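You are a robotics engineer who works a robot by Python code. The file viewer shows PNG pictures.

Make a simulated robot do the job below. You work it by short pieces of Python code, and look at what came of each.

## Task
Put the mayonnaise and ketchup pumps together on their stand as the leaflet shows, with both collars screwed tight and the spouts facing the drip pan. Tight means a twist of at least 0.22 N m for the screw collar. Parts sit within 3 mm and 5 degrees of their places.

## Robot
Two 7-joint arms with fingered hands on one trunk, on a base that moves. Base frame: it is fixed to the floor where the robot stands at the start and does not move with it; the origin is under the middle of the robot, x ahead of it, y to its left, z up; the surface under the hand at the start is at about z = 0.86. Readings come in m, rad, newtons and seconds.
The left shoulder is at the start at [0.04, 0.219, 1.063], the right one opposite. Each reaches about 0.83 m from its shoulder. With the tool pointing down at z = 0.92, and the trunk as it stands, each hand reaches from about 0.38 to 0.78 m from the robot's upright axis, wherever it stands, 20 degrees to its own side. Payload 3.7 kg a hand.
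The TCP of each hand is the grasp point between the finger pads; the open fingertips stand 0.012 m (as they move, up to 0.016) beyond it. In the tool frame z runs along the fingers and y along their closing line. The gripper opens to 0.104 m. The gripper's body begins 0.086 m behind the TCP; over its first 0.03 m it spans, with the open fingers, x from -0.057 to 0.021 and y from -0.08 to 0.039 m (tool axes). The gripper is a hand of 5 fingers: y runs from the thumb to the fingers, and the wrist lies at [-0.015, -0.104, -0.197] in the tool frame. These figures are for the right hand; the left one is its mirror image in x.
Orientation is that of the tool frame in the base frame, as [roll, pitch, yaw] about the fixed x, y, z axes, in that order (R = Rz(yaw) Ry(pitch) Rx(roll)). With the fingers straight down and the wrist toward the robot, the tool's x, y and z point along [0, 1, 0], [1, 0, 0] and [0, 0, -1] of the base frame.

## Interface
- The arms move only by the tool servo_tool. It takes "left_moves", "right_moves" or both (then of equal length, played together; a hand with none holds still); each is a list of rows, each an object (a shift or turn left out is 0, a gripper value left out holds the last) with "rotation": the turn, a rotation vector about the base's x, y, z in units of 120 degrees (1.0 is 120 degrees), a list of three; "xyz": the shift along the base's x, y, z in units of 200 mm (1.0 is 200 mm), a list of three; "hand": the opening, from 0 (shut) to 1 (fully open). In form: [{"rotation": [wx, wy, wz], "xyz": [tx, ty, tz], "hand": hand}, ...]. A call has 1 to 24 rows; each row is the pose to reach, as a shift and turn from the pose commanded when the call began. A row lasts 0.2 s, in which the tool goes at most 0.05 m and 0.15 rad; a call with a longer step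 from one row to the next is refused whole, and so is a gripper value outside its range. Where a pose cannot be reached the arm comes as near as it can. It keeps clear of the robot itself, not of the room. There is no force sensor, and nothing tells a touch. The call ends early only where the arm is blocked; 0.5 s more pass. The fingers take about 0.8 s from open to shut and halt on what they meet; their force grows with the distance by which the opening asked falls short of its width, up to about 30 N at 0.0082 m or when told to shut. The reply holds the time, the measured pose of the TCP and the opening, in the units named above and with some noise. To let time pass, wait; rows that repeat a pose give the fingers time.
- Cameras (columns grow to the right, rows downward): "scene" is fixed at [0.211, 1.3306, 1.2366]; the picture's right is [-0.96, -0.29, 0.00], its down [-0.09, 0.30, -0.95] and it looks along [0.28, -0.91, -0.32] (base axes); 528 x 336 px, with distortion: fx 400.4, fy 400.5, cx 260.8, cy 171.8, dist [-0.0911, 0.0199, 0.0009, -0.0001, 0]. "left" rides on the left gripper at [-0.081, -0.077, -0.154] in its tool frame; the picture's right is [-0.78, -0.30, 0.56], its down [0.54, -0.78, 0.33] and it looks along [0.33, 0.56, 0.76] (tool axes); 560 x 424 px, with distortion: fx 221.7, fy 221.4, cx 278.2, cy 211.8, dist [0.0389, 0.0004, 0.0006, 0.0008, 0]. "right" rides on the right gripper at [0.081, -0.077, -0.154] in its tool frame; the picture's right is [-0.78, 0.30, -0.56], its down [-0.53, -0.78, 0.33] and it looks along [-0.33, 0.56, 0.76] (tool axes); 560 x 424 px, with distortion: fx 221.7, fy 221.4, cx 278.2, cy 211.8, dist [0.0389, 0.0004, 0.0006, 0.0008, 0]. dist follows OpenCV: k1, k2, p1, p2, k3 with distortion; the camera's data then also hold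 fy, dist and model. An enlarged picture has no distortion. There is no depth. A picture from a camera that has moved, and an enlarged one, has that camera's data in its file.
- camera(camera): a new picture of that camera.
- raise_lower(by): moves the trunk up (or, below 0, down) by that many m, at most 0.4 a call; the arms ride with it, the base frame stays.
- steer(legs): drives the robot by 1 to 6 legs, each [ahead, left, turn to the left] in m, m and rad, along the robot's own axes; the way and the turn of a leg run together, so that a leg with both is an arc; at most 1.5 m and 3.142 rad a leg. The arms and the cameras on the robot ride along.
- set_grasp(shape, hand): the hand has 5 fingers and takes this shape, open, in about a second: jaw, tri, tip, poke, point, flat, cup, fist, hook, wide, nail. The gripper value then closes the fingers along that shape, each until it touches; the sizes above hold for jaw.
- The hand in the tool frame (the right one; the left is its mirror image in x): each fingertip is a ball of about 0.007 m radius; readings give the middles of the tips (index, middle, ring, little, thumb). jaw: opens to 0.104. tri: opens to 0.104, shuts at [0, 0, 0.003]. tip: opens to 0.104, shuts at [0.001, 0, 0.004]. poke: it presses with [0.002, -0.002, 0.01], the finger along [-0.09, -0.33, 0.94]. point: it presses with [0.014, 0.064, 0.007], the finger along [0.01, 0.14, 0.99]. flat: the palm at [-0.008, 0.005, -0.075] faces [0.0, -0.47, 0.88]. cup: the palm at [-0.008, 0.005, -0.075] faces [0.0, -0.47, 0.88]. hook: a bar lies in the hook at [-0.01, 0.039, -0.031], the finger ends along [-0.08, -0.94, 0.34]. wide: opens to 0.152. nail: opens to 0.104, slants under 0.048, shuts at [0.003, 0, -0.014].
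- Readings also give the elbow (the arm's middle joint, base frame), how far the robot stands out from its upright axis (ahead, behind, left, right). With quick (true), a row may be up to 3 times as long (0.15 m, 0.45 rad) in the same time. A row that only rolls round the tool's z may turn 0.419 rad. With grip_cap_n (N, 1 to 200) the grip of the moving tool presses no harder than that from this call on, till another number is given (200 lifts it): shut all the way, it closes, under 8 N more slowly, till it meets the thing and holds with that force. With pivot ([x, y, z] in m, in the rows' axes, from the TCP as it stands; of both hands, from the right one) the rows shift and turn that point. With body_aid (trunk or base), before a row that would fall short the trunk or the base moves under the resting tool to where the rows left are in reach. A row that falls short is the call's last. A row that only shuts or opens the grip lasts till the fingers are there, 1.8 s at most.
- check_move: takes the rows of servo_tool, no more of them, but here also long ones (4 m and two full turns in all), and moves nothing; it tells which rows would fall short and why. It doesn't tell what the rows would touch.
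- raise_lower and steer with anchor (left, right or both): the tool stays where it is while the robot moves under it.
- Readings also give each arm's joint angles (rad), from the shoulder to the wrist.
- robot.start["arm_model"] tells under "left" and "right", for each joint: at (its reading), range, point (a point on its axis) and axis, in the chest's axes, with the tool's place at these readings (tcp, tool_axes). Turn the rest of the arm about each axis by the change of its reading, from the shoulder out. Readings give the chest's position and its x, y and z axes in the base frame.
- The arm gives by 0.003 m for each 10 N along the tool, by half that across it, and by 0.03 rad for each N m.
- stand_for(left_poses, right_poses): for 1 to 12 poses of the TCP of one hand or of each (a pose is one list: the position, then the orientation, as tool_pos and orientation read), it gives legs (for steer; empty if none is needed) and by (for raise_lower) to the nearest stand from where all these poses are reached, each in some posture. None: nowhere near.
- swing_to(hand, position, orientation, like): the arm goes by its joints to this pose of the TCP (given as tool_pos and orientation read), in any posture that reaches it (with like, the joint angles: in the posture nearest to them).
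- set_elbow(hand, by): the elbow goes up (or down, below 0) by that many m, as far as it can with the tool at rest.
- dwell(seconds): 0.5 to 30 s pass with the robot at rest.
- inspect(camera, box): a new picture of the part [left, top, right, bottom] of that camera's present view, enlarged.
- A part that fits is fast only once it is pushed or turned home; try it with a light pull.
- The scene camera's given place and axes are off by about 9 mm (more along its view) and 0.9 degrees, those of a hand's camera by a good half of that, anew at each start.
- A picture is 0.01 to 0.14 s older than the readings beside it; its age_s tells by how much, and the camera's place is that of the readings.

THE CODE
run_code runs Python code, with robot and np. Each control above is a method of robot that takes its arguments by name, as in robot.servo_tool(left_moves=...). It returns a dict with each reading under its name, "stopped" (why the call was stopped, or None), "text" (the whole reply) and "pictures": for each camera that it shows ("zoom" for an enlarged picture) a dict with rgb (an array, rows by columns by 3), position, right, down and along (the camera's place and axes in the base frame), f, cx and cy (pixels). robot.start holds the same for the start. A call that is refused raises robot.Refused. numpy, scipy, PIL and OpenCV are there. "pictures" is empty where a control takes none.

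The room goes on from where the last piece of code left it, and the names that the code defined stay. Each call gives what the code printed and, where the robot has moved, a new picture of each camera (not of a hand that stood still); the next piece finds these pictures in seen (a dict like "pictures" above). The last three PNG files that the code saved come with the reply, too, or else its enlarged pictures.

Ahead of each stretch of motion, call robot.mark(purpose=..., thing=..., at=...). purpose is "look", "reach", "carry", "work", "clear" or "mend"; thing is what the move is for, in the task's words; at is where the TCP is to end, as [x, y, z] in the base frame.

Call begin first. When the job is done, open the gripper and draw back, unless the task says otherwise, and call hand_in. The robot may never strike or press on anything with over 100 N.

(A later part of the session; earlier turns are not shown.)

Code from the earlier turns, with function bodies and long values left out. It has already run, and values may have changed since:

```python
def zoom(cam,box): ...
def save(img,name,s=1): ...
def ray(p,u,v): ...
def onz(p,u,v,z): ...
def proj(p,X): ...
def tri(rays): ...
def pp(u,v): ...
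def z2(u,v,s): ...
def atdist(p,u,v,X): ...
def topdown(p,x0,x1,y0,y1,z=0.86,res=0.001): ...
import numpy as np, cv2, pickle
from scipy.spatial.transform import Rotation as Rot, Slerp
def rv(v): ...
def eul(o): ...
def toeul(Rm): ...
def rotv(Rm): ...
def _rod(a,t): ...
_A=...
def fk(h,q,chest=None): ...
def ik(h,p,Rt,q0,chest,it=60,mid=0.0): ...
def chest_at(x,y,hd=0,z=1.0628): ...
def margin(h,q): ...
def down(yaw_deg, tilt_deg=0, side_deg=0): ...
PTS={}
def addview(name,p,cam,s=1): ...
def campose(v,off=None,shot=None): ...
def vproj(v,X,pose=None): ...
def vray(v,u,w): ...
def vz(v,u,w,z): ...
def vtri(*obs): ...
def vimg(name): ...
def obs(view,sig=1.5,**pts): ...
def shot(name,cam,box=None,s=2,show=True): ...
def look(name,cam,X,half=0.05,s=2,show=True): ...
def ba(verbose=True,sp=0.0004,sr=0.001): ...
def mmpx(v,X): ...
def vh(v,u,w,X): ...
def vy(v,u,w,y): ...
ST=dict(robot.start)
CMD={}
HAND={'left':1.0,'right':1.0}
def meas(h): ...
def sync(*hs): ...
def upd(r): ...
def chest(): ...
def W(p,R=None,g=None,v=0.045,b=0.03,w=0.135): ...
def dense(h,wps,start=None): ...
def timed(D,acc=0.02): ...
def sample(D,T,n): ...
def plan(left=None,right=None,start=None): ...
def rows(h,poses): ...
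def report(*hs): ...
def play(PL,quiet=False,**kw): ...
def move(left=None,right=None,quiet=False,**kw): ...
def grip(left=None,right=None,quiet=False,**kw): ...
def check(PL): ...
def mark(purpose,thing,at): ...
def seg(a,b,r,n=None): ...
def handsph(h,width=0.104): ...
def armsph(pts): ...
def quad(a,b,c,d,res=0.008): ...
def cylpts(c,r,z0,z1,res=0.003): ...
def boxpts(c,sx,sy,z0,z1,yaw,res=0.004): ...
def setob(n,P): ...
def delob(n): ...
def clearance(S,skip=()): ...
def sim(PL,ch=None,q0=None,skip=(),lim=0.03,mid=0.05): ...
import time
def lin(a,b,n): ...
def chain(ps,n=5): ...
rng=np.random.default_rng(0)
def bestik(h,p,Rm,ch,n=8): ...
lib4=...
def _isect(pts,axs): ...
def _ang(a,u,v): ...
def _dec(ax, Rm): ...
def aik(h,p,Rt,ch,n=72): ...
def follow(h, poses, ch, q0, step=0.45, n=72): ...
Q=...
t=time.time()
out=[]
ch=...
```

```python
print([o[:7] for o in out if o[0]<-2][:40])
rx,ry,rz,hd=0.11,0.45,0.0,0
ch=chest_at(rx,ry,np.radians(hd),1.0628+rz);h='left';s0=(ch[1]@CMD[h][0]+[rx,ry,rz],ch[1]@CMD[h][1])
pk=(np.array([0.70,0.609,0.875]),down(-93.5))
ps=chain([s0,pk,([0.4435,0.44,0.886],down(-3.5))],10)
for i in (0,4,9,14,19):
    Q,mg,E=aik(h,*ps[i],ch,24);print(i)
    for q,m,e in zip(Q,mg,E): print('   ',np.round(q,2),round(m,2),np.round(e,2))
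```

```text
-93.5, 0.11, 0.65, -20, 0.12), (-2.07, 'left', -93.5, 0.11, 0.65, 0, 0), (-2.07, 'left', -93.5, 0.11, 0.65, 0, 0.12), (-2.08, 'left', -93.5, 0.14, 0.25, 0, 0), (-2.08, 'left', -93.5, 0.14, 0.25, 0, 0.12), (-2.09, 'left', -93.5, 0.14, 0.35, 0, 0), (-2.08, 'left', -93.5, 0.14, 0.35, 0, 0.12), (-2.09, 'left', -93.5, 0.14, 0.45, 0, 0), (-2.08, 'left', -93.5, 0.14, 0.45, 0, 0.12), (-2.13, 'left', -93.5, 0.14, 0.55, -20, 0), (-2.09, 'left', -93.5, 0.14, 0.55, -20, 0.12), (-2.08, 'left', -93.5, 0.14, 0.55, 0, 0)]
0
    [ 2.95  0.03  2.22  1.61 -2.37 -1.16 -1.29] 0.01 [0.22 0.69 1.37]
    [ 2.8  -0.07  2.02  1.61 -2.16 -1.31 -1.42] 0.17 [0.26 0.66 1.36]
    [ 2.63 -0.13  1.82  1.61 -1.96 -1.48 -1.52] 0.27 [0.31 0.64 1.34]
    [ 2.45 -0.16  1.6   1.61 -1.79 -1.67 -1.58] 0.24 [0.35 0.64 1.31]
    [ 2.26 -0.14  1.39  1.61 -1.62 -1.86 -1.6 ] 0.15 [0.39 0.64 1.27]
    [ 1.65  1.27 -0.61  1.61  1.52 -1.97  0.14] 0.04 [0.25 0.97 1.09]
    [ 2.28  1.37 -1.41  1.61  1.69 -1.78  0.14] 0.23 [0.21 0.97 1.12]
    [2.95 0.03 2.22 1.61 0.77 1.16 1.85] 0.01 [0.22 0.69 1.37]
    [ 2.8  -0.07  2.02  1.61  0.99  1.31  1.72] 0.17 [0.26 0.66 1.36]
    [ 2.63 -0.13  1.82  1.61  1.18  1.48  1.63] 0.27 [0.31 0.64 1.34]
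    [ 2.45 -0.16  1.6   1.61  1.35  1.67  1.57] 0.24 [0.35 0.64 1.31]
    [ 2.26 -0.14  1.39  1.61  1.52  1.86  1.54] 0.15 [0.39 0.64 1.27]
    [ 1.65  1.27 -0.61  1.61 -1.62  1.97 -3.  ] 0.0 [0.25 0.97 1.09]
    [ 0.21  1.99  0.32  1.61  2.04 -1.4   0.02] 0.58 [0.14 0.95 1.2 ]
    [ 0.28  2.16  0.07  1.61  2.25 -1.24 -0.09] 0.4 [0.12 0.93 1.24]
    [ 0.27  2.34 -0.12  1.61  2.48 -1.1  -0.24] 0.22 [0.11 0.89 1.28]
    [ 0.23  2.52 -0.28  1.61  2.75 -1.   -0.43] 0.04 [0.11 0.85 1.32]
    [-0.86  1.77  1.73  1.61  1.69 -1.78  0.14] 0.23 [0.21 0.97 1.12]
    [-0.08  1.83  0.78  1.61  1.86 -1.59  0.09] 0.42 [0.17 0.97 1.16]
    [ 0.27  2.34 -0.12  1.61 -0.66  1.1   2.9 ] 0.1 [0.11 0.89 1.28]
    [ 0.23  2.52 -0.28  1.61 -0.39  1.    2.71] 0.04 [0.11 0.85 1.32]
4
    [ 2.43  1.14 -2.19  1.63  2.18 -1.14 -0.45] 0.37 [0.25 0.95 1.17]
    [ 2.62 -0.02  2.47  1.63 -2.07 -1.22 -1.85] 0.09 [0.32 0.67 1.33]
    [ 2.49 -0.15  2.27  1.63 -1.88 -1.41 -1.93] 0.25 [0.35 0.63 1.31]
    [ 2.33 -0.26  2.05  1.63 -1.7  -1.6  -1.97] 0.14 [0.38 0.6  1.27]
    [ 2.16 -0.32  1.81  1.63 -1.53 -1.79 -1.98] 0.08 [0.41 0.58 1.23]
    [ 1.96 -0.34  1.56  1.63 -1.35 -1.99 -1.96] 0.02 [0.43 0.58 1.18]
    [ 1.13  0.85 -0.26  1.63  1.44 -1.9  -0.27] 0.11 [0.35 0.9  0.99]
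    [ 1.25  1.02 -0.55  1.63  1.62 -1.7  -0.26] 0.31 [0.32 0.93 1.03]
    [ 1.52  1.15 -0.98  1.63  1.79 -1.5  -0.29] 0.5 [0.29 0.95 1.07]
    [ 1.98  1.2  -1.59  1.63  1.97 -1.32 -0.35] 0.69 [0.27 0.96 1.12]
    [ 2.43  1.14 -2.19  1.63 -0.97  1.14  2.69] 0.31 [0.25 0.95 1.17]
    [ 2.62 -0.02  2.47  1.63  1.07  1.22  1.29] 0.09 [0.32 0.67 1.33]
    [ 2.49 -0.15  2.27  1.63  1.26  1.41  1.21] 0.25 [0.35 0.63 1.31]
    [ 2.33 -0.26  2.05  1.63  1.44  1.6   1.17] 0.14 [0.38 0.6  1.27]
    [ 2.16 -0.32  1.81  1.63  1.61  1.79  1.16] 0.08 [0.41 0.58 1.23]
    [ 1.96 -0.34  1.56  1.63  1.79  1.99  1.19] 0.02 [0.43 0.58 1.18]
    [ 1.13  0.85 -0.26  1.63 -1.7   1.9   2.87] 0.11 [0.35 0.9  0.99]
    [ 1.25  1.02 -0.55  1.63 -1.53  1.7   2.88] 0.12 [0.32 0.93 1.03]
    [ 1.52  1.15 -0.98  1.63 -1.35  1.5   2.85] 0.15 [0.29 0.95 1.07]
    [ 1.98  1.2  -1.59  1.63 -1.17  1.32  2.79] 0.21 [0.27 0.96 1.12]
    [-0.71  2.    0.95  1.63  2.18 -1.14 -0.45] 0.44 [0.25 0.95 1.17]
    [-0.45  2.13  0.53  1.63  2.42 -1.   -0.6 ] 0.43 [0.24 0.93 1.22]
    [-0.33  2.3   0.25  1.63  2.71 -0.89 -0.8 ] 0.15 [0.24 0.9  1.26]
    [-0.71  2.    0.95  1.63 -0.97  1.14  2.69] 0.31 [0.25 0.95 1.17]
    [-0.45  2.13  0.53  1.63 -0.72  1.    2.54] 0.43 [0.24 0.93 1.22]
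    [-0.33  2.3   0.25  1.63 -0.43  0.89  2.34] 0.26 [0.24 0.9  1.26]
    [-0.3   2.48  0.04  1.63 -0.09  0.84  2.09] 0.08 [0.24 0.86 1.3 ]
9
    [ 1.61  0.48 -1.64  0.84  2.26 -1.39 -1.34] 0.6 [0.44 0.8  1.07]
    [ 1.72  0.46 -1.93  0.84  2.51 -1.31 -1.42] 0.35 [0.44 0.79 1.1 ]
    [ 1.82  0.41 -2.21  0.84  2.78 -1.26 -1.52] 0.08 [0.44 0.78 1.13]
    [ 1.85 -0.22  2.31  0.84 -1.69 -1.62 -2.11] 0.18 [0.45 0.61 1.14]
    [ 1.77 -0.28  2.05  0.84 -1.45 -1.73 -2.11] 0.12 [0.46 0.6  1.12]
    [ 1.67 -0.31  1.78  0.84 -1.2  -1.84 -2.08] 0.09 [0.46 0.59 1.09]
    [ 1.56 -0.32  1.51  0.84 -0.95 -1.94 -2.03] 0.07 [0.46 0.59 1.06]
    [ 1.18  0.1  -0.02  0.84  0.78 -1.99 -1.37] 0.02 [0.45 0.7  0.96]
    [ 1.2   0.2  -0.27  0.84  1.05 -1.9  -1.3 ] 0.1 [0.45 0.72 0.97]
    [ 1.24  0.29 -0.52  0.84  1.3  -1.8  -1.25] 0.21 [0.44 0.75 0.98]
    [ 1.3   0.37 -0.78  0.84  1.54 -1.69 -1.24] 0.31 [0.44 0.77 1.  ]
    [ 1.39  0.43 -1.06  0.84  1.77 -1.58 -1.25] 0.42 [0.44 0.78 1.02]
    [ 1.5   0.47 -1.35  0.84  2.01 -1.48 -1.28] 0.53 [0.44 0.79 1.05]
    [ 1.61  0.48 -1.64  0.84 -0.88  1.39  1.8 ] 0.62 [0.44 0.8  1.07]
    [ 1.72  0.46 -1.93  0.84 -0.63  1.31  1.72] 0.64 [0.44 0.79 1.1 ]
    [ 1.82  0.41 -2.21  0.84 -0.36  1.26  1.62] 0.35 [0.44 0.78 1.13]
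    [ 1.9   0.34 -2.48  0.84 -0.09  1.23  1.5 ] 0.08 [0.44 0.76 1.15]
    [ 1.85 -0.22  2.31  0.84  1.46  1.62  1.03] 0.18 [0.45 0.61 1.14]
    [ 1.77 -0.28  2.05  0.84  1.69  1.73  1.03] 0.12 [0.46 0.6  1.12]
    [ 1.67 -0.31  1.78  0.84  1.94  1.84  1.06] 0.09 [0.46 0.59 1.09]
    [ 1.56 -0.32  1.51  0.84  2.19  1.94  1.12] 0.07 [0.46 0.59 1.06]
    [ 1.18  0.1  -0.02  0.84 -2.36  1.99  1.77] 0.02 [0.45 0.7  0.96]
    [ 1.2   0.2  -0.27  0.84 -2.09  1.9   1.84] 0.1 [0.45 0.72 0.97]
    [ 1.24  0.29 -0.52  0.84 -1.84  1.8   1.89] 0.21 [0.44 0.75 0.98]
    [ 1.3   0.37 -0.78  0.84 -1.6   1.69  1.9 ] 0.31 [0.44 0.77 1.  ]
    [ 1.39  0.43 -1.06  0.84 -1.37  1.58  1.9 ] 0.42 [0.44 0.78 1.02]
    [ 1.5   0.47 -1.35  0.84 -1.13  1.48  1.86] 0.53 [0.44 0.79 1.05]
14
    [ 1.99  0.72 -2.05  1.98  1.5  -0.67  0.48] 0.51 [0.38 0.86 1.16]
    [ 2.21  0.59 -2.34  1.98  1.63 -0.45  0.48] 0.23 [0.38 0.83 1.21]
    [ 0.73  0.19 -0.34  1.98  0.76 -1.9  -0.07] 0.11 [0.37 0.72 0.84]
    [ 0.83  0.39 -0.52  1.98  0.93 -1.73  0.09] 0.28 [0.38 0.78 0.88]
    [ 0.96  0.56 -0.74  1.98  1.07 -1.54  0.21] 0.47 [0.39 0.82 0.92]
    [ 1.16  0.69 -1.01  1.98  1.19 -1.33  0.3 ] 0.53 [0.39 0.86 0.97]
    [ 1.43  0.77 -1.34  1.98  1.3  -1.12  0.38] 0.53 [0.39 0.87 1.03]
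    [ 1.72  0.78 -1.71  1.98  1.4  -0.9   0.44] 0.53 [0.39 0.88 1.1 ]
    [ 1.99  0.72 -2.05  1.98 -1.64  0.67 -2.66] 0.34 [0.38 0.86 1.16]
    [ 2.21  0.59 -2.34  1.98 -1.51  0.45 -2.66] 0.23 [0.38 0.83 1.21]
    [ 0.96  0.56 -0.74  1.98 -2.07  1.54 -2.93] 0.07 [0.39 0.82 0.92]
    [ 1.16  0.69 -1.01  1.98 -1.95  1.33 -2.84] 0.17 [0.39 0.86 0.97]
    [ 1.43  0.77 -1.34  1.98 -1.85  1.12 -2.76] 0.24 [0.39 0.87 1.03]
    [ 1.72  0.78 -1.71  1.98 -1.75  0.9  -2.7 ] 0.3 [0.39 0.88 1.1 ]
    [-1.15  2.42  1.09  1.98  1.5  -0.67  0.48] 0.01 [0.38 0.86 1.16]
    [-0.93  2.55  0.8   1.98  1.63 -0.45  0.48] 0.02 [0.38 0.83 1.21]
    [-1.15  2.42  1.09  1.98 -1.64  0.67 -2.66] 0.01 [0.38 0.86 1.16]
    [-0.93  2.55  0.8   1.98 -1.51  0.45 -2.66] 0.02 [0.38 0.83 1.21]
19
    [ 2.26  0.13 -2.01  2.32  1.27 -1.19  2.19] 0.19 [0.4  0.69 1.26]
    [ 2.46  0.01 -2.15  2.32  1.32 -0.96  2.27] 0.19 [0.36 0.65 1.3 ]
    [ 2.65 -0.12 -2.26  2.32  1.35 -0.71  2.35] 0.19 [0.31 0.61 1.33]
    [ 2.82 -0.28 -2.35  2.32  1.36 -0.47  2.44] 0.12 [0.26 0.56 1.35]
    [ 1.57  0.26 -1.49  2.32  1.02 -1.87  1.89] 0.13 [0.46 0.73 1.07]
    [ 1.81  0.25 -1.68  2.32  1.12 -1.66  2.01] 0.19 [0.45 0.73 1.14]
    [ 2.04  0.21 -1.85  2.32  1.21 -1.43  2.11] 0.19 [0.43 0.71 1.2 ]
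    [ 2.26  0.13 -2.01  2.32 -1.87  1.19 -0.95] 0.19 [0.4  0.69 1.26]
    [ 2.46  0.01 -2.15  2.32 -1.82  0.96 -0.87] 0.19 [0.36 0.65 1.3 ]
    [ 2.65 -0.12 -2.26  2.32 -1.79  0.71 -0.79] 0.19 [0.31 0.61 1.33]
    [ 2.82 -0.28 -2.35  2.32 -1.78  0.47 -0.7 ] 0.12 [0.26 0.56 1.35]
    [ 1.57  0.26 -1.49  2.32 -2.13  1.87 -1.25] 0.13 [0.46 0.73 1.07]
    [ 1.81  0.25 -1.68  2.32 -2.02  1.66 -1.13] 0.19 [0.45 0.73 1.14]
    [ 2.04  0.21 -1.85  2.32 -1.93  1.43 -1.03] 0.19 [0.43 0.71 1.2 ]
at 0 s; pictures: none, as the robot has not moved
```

```python
lib5=r'''
def simq(h,Qs,ch,g=1.0,skip=(),lim=0.03,poses=None):
    worst={};SP=[]
    for i,q in enumerate(Qs):
        p,Rm,pts,_=fk(h,q,ch);gg=g if poses is None else poses[i][2]
        Hs=handsph(h,gg*0.104);Hs[:,:3]=Hs[:,:3]@Rm.T+p;As=armsph(pts);SP.append(np.vstack([Hs,As]))
        for tag,S_ in (('hand',Hs),('arm',As)):
            for n,d in clearance(S_,skip).items():
                if d<worst.get((tag,n),(9,))[0]: worst[(tag,n)]=(round(d,3),i)
    return {k:v for k,v in worst.items() if v[0]<lim},SP
def sim(PL,ch=None,q0=None,skip=(),lim=0.02):
    ch=ch or chest();res={};SP={};n=len(next(iter(PL.values())))
    for h,poses in PL.items():
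        m,Qs=follow(h,poses,ch,np.array(ST[h+'_joint angles']) if q0 is None else q0[h],step=0.5)
        if Qs is None: print(h,'no path',m);continue
        w,SP[h]=simq(h,Qs,ch,skip=skip,lim=lim,poses=poses);res[h]=Qs[-1]
        print(h,n,'rows margin %.2f'%m,'q',np.round(Qs[-1],2),w)
    if q0 is None:
        for h in ('left','right'):
            if h not in PL: SP[h]=simq(h,[np.array(ST[h+'_joint angles'])],ch,HAND[h])[1]*n
    if len(SP)==2:
        d=[(np.linalg.norm(a[:,None,:3]-b[None,:,:3],axis=2)-a[:,None,3]-b[None,:,3]).min() for a,b in zip(SP['left'],SP['right'])]
        print('  arm-arm %.3f at %d'%(min(d),int(np.argmin(d))))
    return res
def steer_to(x,y,hd=None,**kw):
    x0,y0,h0=ST['robot x, y, heading'];hd=h0 if hd is None else hd
    d=rv([0,0,-h0])@np.array([x-x0,y-y0,0]);r=upd(robot.steer(legs=[[float(d[0]),float(d[1]),float(hd-h0)]],**kw));sync();print('robot',ST['robot x, y, heading']);report();return r
def swing(h,p,Rm,like):
    r=upd(robot.swing_to(hand=h,position=[float(x) for x in p],orientation=toeul(Rm).tolist(),like=[float(x) for x in like]));CMD[h]=(np.array(p,float),Rm);report(h);return r
def shape(h,s):
    r=upd(robot.set_grasp(shape=s,hand=h));HAND[h]=1.0;print(h,ST[h+'_shape'],ST[h+'_width'],ST[h+'_fingertips']);return r
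'''
open('lib5.py','w').write(lib5); exec(lib5)
rx,ry=0.09,0.46
ch=chest_at(rx,ry)
pre=np.array([0.67,0.62,1.02]);Rp=down(-93.5)
Q,mg,E=aik('left',pre,Rp,ch);ok=(Q[:,4]>0)&(Q[:,2]<0);qL=Q[ok][mg[ok].argmax()];print(qL,mg[ok].max())
q0=np.array(ST['left_joint angles']);Qs=[q0+(qL-q0)*t for t in np.linspace(0,1,12)]
print(np.array([fk('left',q,ch)[0] for q in Qs]));print(simq('left',Qs,ch,lim=0.08)[0])
PL=plan(left=[W([0.70,0.609,0.96],g=0.7),W([0.70,0.609,0.875]),W([0.70,0.609,0.97]),W([0.4435,0.44,0.97],down(-3.5)),W([0.4435,0.44,0.886])],start={'left':(pre,Rp)})
sim(PL,ch,{'left':qL})
# right arm postures
for p,Rm in (([0.52,0.22,1.12],down(30)),([0.52,0.37,1.0],down(0)),([0.52,0.37,1.0],down(90))):
    Q,mg,E=aik('right',p,Rm,ch if p[2]>1.1 else chest_at(-0.02,0.43),24);print(p)
    for q,m,e in zip(Q,mg,E):
        if m>0.3: print('   ',np.round(q,2),round(m,2),np.round(e,2))
```

```text
[ 1.8813  0.4272 -1.7013  0.7283  2.3867 -1.5962 -1.2526] 0.41090207507560117
[[0.4519 0.9297 1.1791]
 [0.4488 0.9642 1.1367]
 [0.458  0.9776 1.0885]
 [0.4788 0.9701 1.0418]
 [0.508  0.944  1.0025]
 [0.5412 0.9031 0.9742]
 [0.5738 0.8523 0.9581]
 [0.6024 0.797  0.9534]
 [0.6256 0.7426 0.9583]
 [0.6436 0.6932 0.9711]
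 [0.6579 0.652  0.9913]
 [0.6699 0.62   1.02  ]]
{('hand', 'blk2'): (0.075, 10), ('hand', 'ycyl'): (0.013, 6), ('arm', 'ycyl'): (0.036, 8)}
left 20 rows margin 0.27 q [ 1.79  0.25 -1.67  2.24  1.1  -1.63  1.94] {('hand', 'blk2'): (0.01, 3)}
[0.52, 0.22, 1.12]
    [ 1.88  1.02 -1.08  1.81  1.72 -1.65  0.36] 0.36 [ 0.3  -0.02  1.13]
    [ 2.65  1.01 -2.08  1.81  2.04 -1.25  0.23] 0.32 [ 0.22 -0.02  1.22]
    [ 2.27  1.07 -1.58  1.81  1.87 -1.44  0.31] 0.56 [ 0.26 -0.03  1.17]
    [-0.23  2.26  0.68  1.81  2.25 -1.07  0.1 ] 0.31 [0.19 0.   1.26]
    [-0.5   2.13  1.06  1.81  2.04 -1.25  0.23] 0.44 [ 0.22 -0.02  1.22]
[0.52, 0.37, 1.0]
    [ 1.86  0.45 -1.53  1.65  1.25 -1.49  1.21] 0.52 [0.3  0.09 1.15]
    [ 1.66  0.41 -1.26  1.65  1.07 -1.67  1.13] 0.34 [0.32 0.1  1.1 ]
    [ 2.26  0.36 -2.06  1.65  1.57 -1.1   1.28] 0.51 [0.26 0.11 1.25]
    [ 2.07  0.43 -1.8   1.65  1.41 -1.3   1.26] 0.71 [0.28 0.09 1.2 ]
    [ 1.86  0.45 -1.53  1.65 -1.9   1.49 -1.93] 0.52 [0.3  0.09 1.15]
    [ 1.66  0.41 -1.26  1.65 -2.07  1.67 -2.01] 0.34 [0.32 0.1  1.1 ]
    [ 2.26  0.36 -2.06  1.65 -1.57  1.1  -1.86] 0.51 [0.26 0.11 1.25]
    [ 2.07  0.43 -1.8   1.65 -1.74  1.3  -1.88] 0.71 [0.28 0.09 1.2 ]
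[0.52, 0.37, 1.0]
    [ 1.76  0.43 -1.44  1.14  2.11 -1.39 -0.83] 0.61 [0.31 0.09 1.12]
    [ 1.61  0.4  -1.15  1.14  1.89 -1.53 -0.76] 0.48 [0.32 0.1  1.08]
    [ 1.49  0.32 -0.89  1.14  1.67 -1.67 -0.73] 0.34 [0.33 0.12 1.05]
    [ 1.9   0.43 -1.72  1.14  2.35 -1.28 -0.92] 0.51 [0.3  0.09 1.16]
    [ 1.76  0.43 -1.44  1.14 -1.03  1.39  2.32] 0.61 [0.31 0.09 1.12]
    [ 1.61  0.4  -1.15  1.14 -1.25  1.53  2.38] 0.48 [0.32 0.1  1.08]
    [ 1.49  0.32 -0.89  1.14 -1.47  1.67  2.41] 0.34 [0.33 0.12 1.05]
    [ 2.05  0.39 -2.    1.14 -0.53  1.19  2.1 ] 0.56 [0.29 0.1  1.19]
    [ 1.9   0.43 -1.72  1.14 -0.79  1.28  2.22] 0.73 [0.3  0.09 1.16]
at 0 s; pictures: none, as the robot has not moved
```

```python
def pick_q(h,p,Rm,ch):
    Q,mg,E=aik(h,p,Rm,ch);ok=(Q[:,4]>0)&(Q[:,2]<0)&(Q[:,1]<1.57)&(Q[:,5]<0)
    if not ok.any(): return None,-1
    return Q[ok][mg[ok].argmax()],mg[ok].max()
def swingsim(h,p,Rm,ch,q0=None,g=1.0):
    q,m=pick_q(h,np.array(p),Rm,ch)
    if q is None: print('none');return
    q0=np.array(ST[h+'_joint angles']) if q0 is None else q0
    Qs=[q0+(q-q0)*t for t in np.linspace(0,1,15)];P=np.array([fk(h,x,ch)[0] for x in Qs])
    d=P[-1]-P[0];u=np.clip((P-P[0])@d/(d@d),0,1);dev=np.linalg.norm(P-P[0]-u[:,None]*d,axis=1).max()
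    print(h,p,'q',np.round(q,2),'m %.2f dev %.2f zmin %.3f xmax %.2f'%(m,dev,P[:,2].min(),P[:,0].max()),simq(h,Qs,ch,g,lim=0.1)[0]);return q
for p in ([0.62,0.66,1.10],[0.60,0.68,1.14],[0.64,0.64,1.08]): swingsim('left',p,down(-93.5),chest_at(0.09,0.46))
for p,hd in (([0.43,-0.24,1.15],30),([0.40,-0.25,1.2],30),([0.35,-0.25,1.15],60),([0.40,-0.25,1.15],0),([0.35,-0.35,1.15],30)): swingsim('right',p,down(hd),chest_at(0,0))
```

```text
left [0.62, 0.66, 1.1] q [ 2.1   0.56 -1.81  0.88  2.51 -1.68 -1.18] m 0.33 dev 0.15 zmin 1.006 xmax 0.62 {('hand', 'ycyl'): (-0.004, 8), ('arm', 'ycyl'): (0.091, 10)}
left [0.6, 0.68, 1.14] q [ 2.19  0.58 -1.86  0.85  2.56 -1.76 -1.18] m 0.24 dev 0.15 zmin 1.021 xmax 0.60 {('hand', 'ycyl'): (0.002, 8)}
left [0.64, 0.64, 1.08] q [ 2.03  0.5  -1.78  0.81  2.48 -1.66 -1.2 ] m 0.35 dev 0.16 zmin 0.991 xmax 0.64 {('hand', 'ycyl'): (0.003, 8), ('arm', 'ycyl'): (0.071, 10)}
right [0.43, -0.24, 1.15] q [ 2.43  1.01 -1.72  1.73  1.96 -1.44  0.27] m 0.54 dev 0.32 zmin 1.150 xmax 0.57 {}
right [0.4, -0.25, 1.2] q [ 2.51  0.99 -1.66  1.65  2.03 -1.58  0.26] m 0.43 dev 0.35 zmin 1.170 xmax 0.55 {}
right [0.35, -0.25, 1.15] q [ 2.48  1.16 -1.7   1.79  2.3  -1.53 -0.22] m 0.48 dev 0.34 zmin 1.150 xmax 0.54 {}
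right [0.4, -0.25, 1.15] q [ 2.61  1.   -1.82  1.91  1.79 -1.58  0.88] m 0.36 dev 0.30 zmin 1.150 xmax 0.53 {}
right [0.35, -0.35, 1.15] q [ 2.59  1.34 -1.72  1.79  2.01 -1.68  0.09] m 0.33 dev 0.38 zmin 1.150 xmax 0.53 {}
at 0 s; pictures: none, as the robot has not moved
```

```python
mark('reach','drip pan',[0.70,0.609,0.875])
r=upd(robot.raise_lower(by=0.15));sync();report();print(ST['chest position'],ST['trunk travel left (down, up)'])
pr=np.array([0.44,-0.22,1.27]);Rr=down(35)
q=swingsim('right',pr,Rr,chest())
try:
    swing('right',pr,Rr,q)
except robot.Refused as e: print('refused',e)
```

```text
left p [0.3644 0.4751 1.3249] err mm [0. 0. 0.] mrad [0. 0. 0.] w 0.1037 q [ 0.3   2.03  0.3   1.55  2.   -1.5   0.11] elb [0.018 0.504 1.358]
right p [0.4247 0.0461 1.3173] err mm [0. 0. 0.] mrad [0. 0. 0.] w 0.1036 q [ 2.22  0.14 -1.33  1.47 -1.59  1.81 -1.82] elb [ 0.293 -0.242  1.41 ]
[0.0015, 0.0018, 1.2112] [-0.45, 0.021]
right [ 0.44 -0.22  1.27] q [ 2.26  1.01 -1.59  1.77  1.92 -1.4   0.24] m 0.60 dev 0.30 zmin 1.270 xmax 0.58 {}
right p [ 0.4406 -0.2201  1.2699] err mm [ 0.6 -0.1 -0.1] mrad [-4.2 -1.   0.3] w 0.1035 q [ 2.21  1.02 -1.52  1.77  1.89 -1.43  0.24] elb [ 0.188 -0.478  1.327]
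at 8 s; pictures: scene, right, left
```

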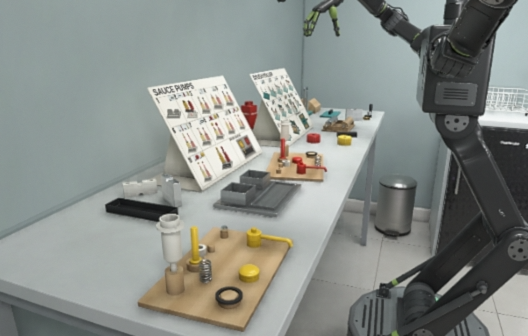

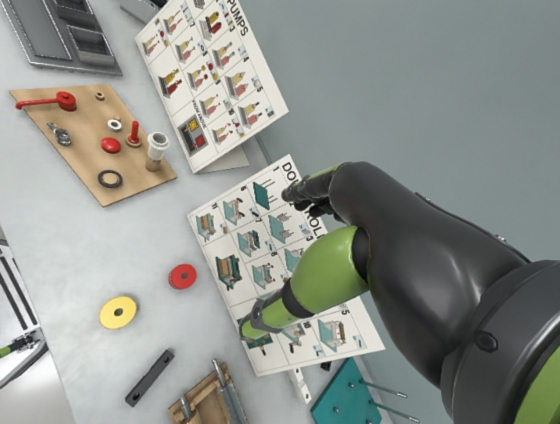

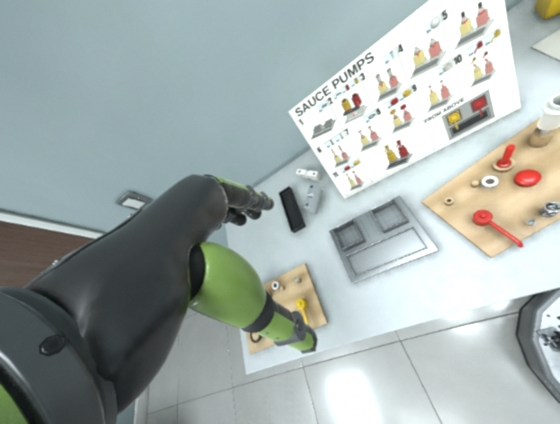

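```python
shot('L1a','left',[440,0,560,130]);shot('R1a','right',[0,0,210,215]);shot('R1b','right',[85,140,300,345])
```

```text
at 8 s; pictures: L1a.png, R1a.png, R1b.png
```

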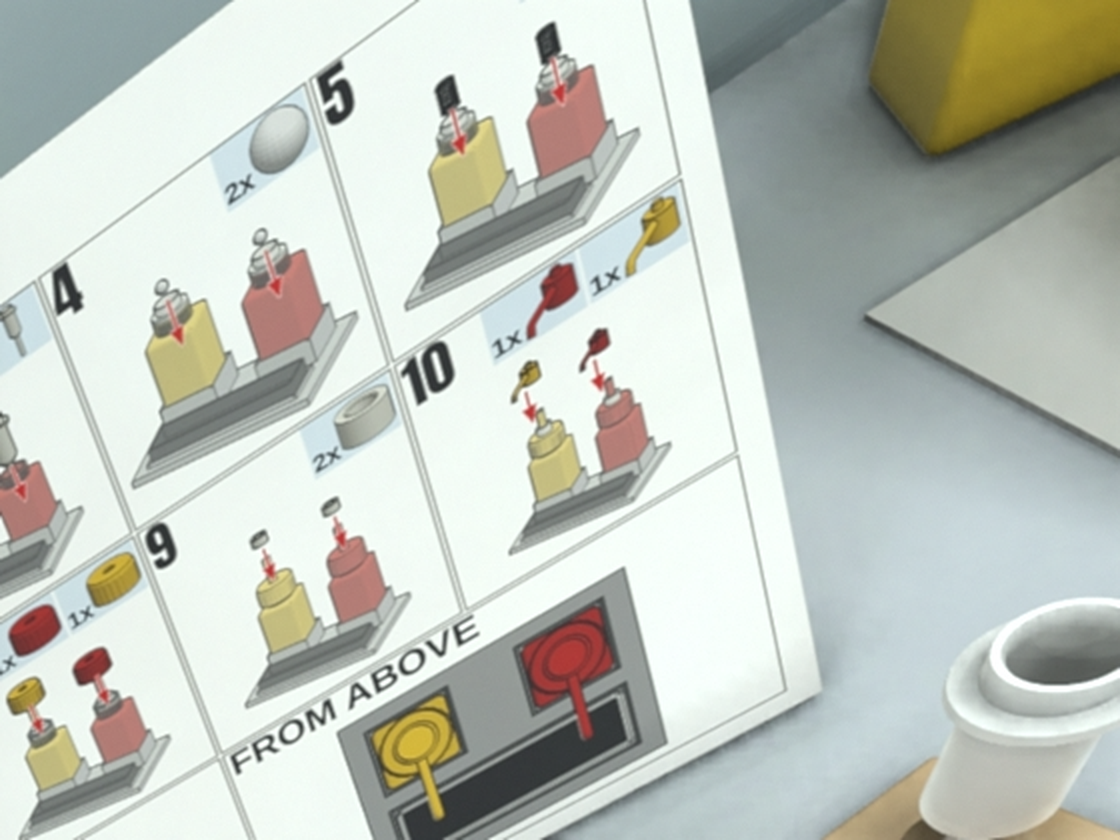

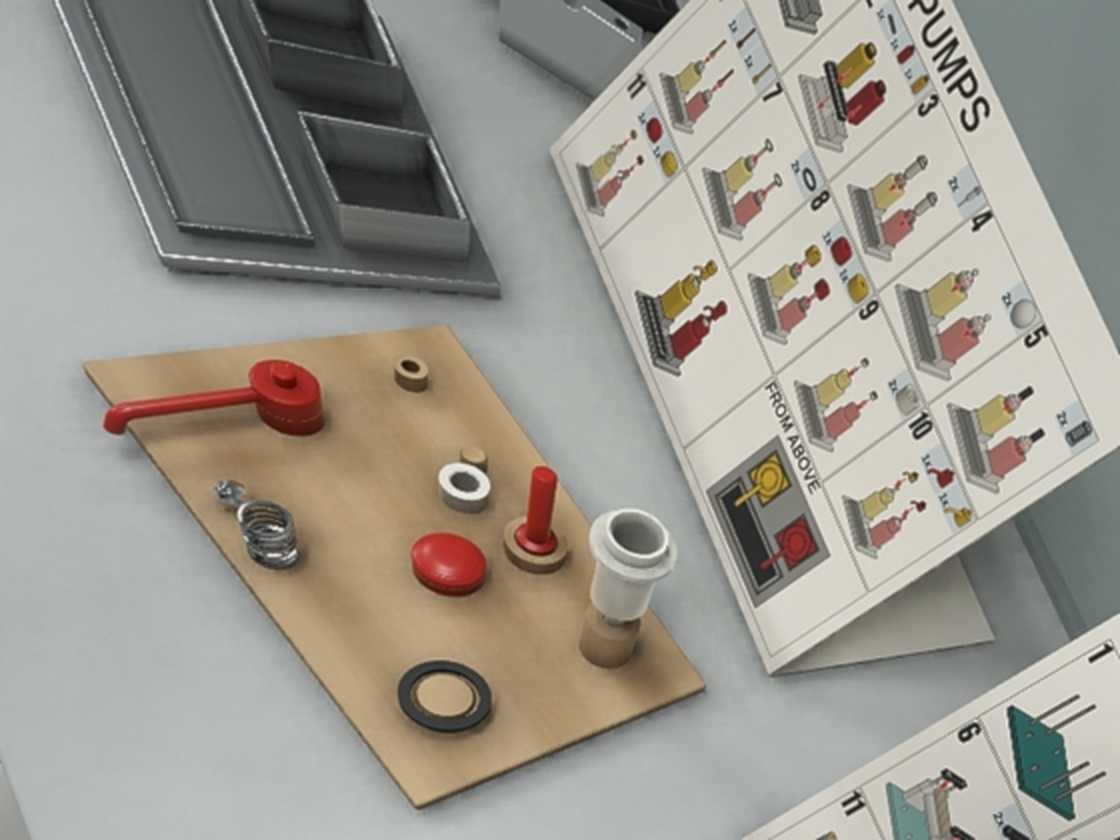

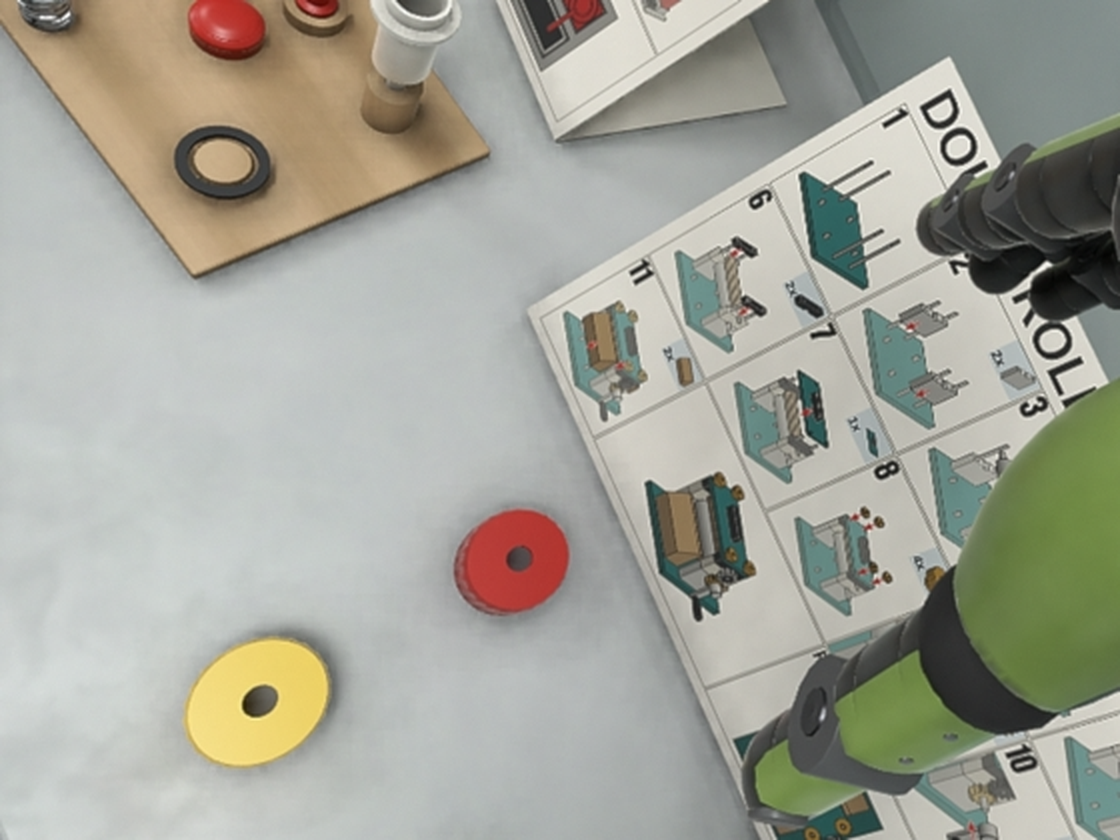

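```python
obs('L1a',faTL=(338,732),faTR=(624,568),faBR=(666,742),lf12=(786,691),rcyl=(1067,645))
obs('R1a',rhole=(410,367),rpeg=(282,370),rsp=(463,482),rrod=(544,473),rcyl=(635,533),rgas=(444,694),rb3=(416,804),rb2=(84,362),rb1=(446,325),rb4=(704,686),lf11=(561,154),lf12=(777,650),faTL=(772,436),faTR=(831,561),faBR=(755,606),faBL=(707,489),kFL=(299,112),kBL=(432,134),kBR=(468,219),kFR=(340,206),sFR=(163,260),fFR=(178,226))
obs('R1b',rgas=(222,160),rb3=(195,275),rb4=(488,153),rcol=(519,558),ycol=(260,700),d2tl=(949,57))
obs('rbS',rcol=(656,188),ycol=(955,209))
shot('dlS','scene',[240,60,330,150],show=False)
ba()
for k in ['mBL','kFR','rcol','ycol','rcyl','rb3']: print(k,PTS[k])
print('mayo',vz('L1a',872,82,0.861),vz('L1a',928,154,0.861),vz('L1a',1119,88,0.861),'leaf foot',vz('L1a',864,318,0.862))
print('wall',vz('L1a',718,90,0.86),vz('L1a',845,5,0.86))
mark('reach','drip pan',[0.70,0.609,0.875])
r=steer_to(0.12,0.46,0.0)
```

```text
scene [ 8.4  3.8 -1.1  8.4 -1.  -1.5] +- [3.9 3.3 5.3 1.7 2.6 2.1]
left [-1.9 -2.3  0.3 -3.   2.4 -2.2] +- [2.3 2.3 2.7 2.6 2.2 2.5]
right [ -0.    1.7   0.8 -13.3  -0.    6.3] +- [2.  1.9 2.7 2.4 2.4 2.5]
  outlier R1a lf12 [-7.  6.]
  outlier R1a faTL [ 4.6 -1.3]
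rms px 1.637479296635359 n 147 shot noise [0.08 0.13 0.09 0.29 0.26 0.4 ]
mBL [0.5542 0.5101 0.9003]
kFR [0.4802 0.3392 0.9003]
rcol [ 0.4579 -0.2104  0.8878]
ycol [ 0.3359 -0.2103  0.8873]
rcyl [0.5096 0.0601 0.9913]
rb3 [ 0.3878 -0.004   0.8678]
mayo [ 0.8121 -0.1621  0.861 ] [ 0.7676 -0.1458  0.861 ] [ 0.7429 -0.1855  0.861 ] leaf foot [ 0.7211 -0.0882  0.862 ]
wall [ 0.8574 -0.1423  0.86  ] [ 0.8536 -0.1853  0.86  ]
robot [0.1191, 0.4637, 0.007]
left p [0.4806 0.945  1.3247] err mm [0. 0. 0.] mrad [0. 0. 0.] w 0.1037 q [ 0.3   2.03  0.3   1.54  2.   -1.5   0.11] elb [0.131 0.969 1.359]
right p [0.56   0.2507 1.2704] err mm [0. 0. 0.] mrad [0. 0. 0.] w 0.1035 q [ 2.2   1.02 -1.52  1.77  1.89 -1.43  0.24] elb [ 0.309 -0.009  1.321]
at 12 s; pictures: scene, right, left, 052_zoom.png
```

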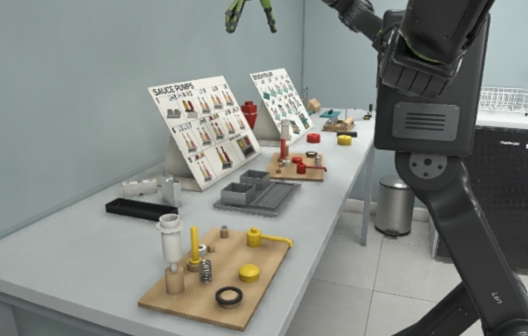

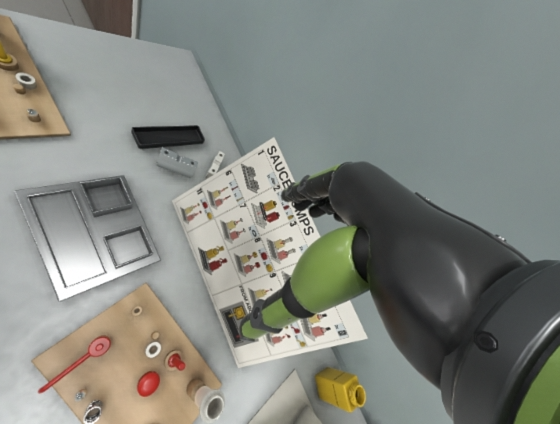

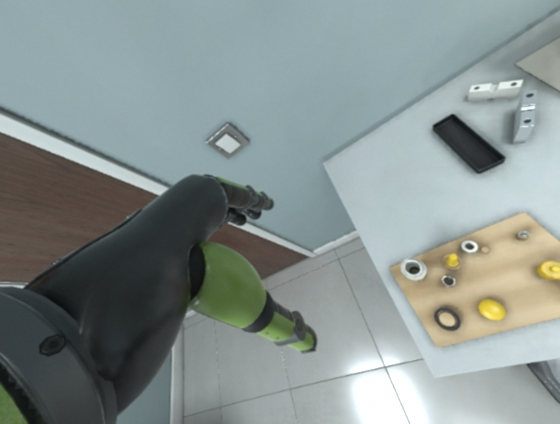

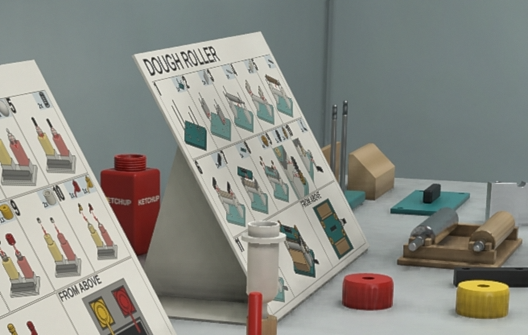

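```python
shot('L2a','left',[385,195,560,355]);shot('L2b','left',[420,70,560,185]);shot('R2a','right',[5,105,240,310])
```

```text
at 12 s; pictures: L2a.png, L2b.png, R2a.png
```

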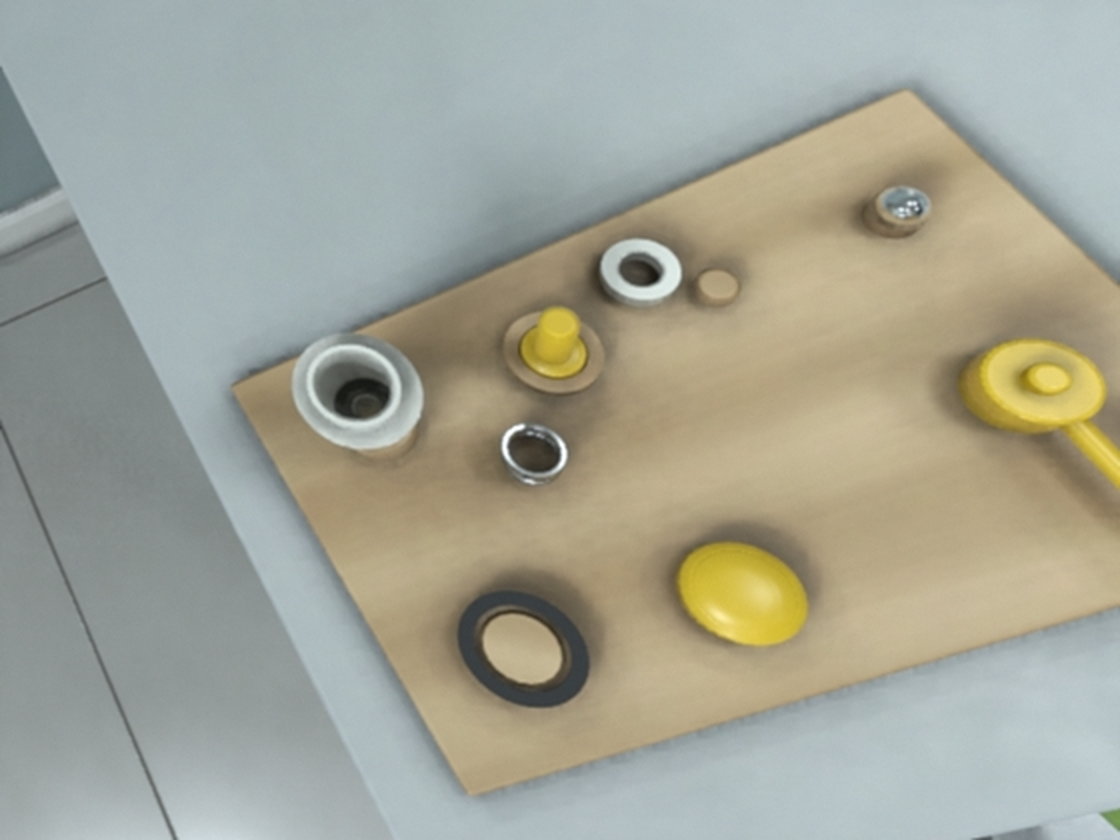

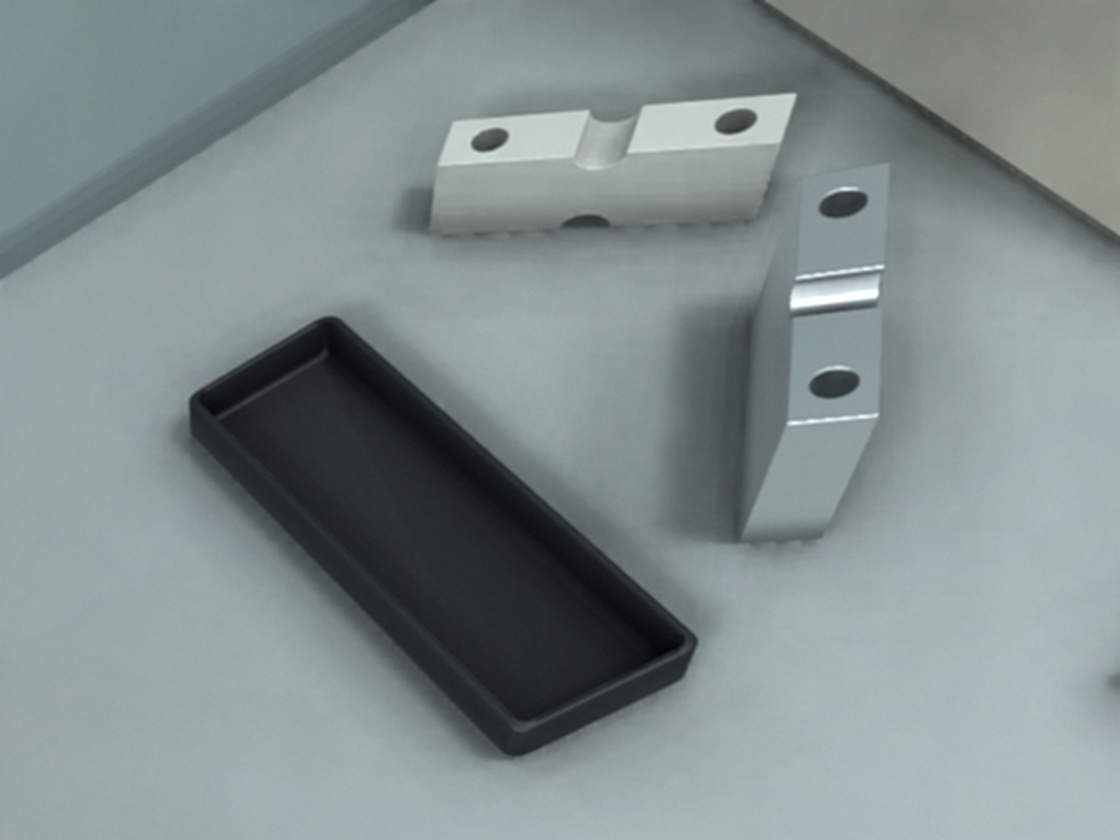

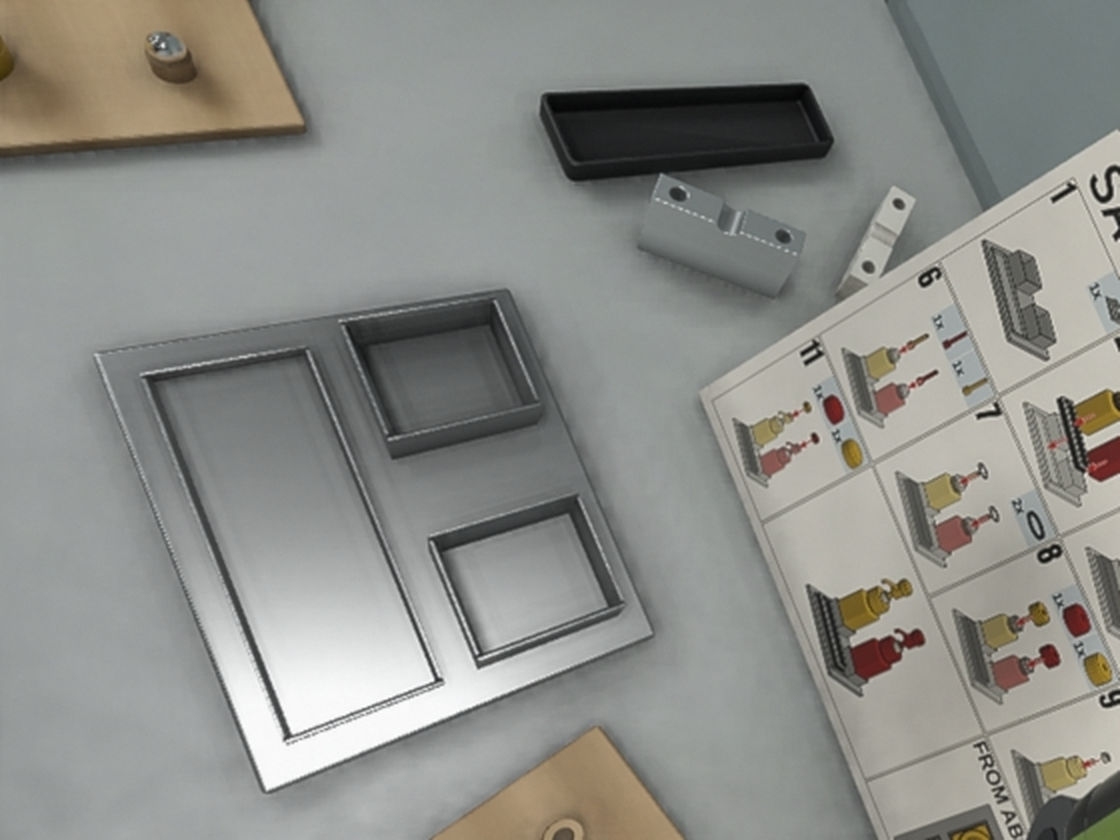

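```python
shot('R2b','right',[285,345,385,420]);shot('R2c','right',[25,275,260,424])
```

```text
at 12 s; pictures: R2b.png, R2c.png
```

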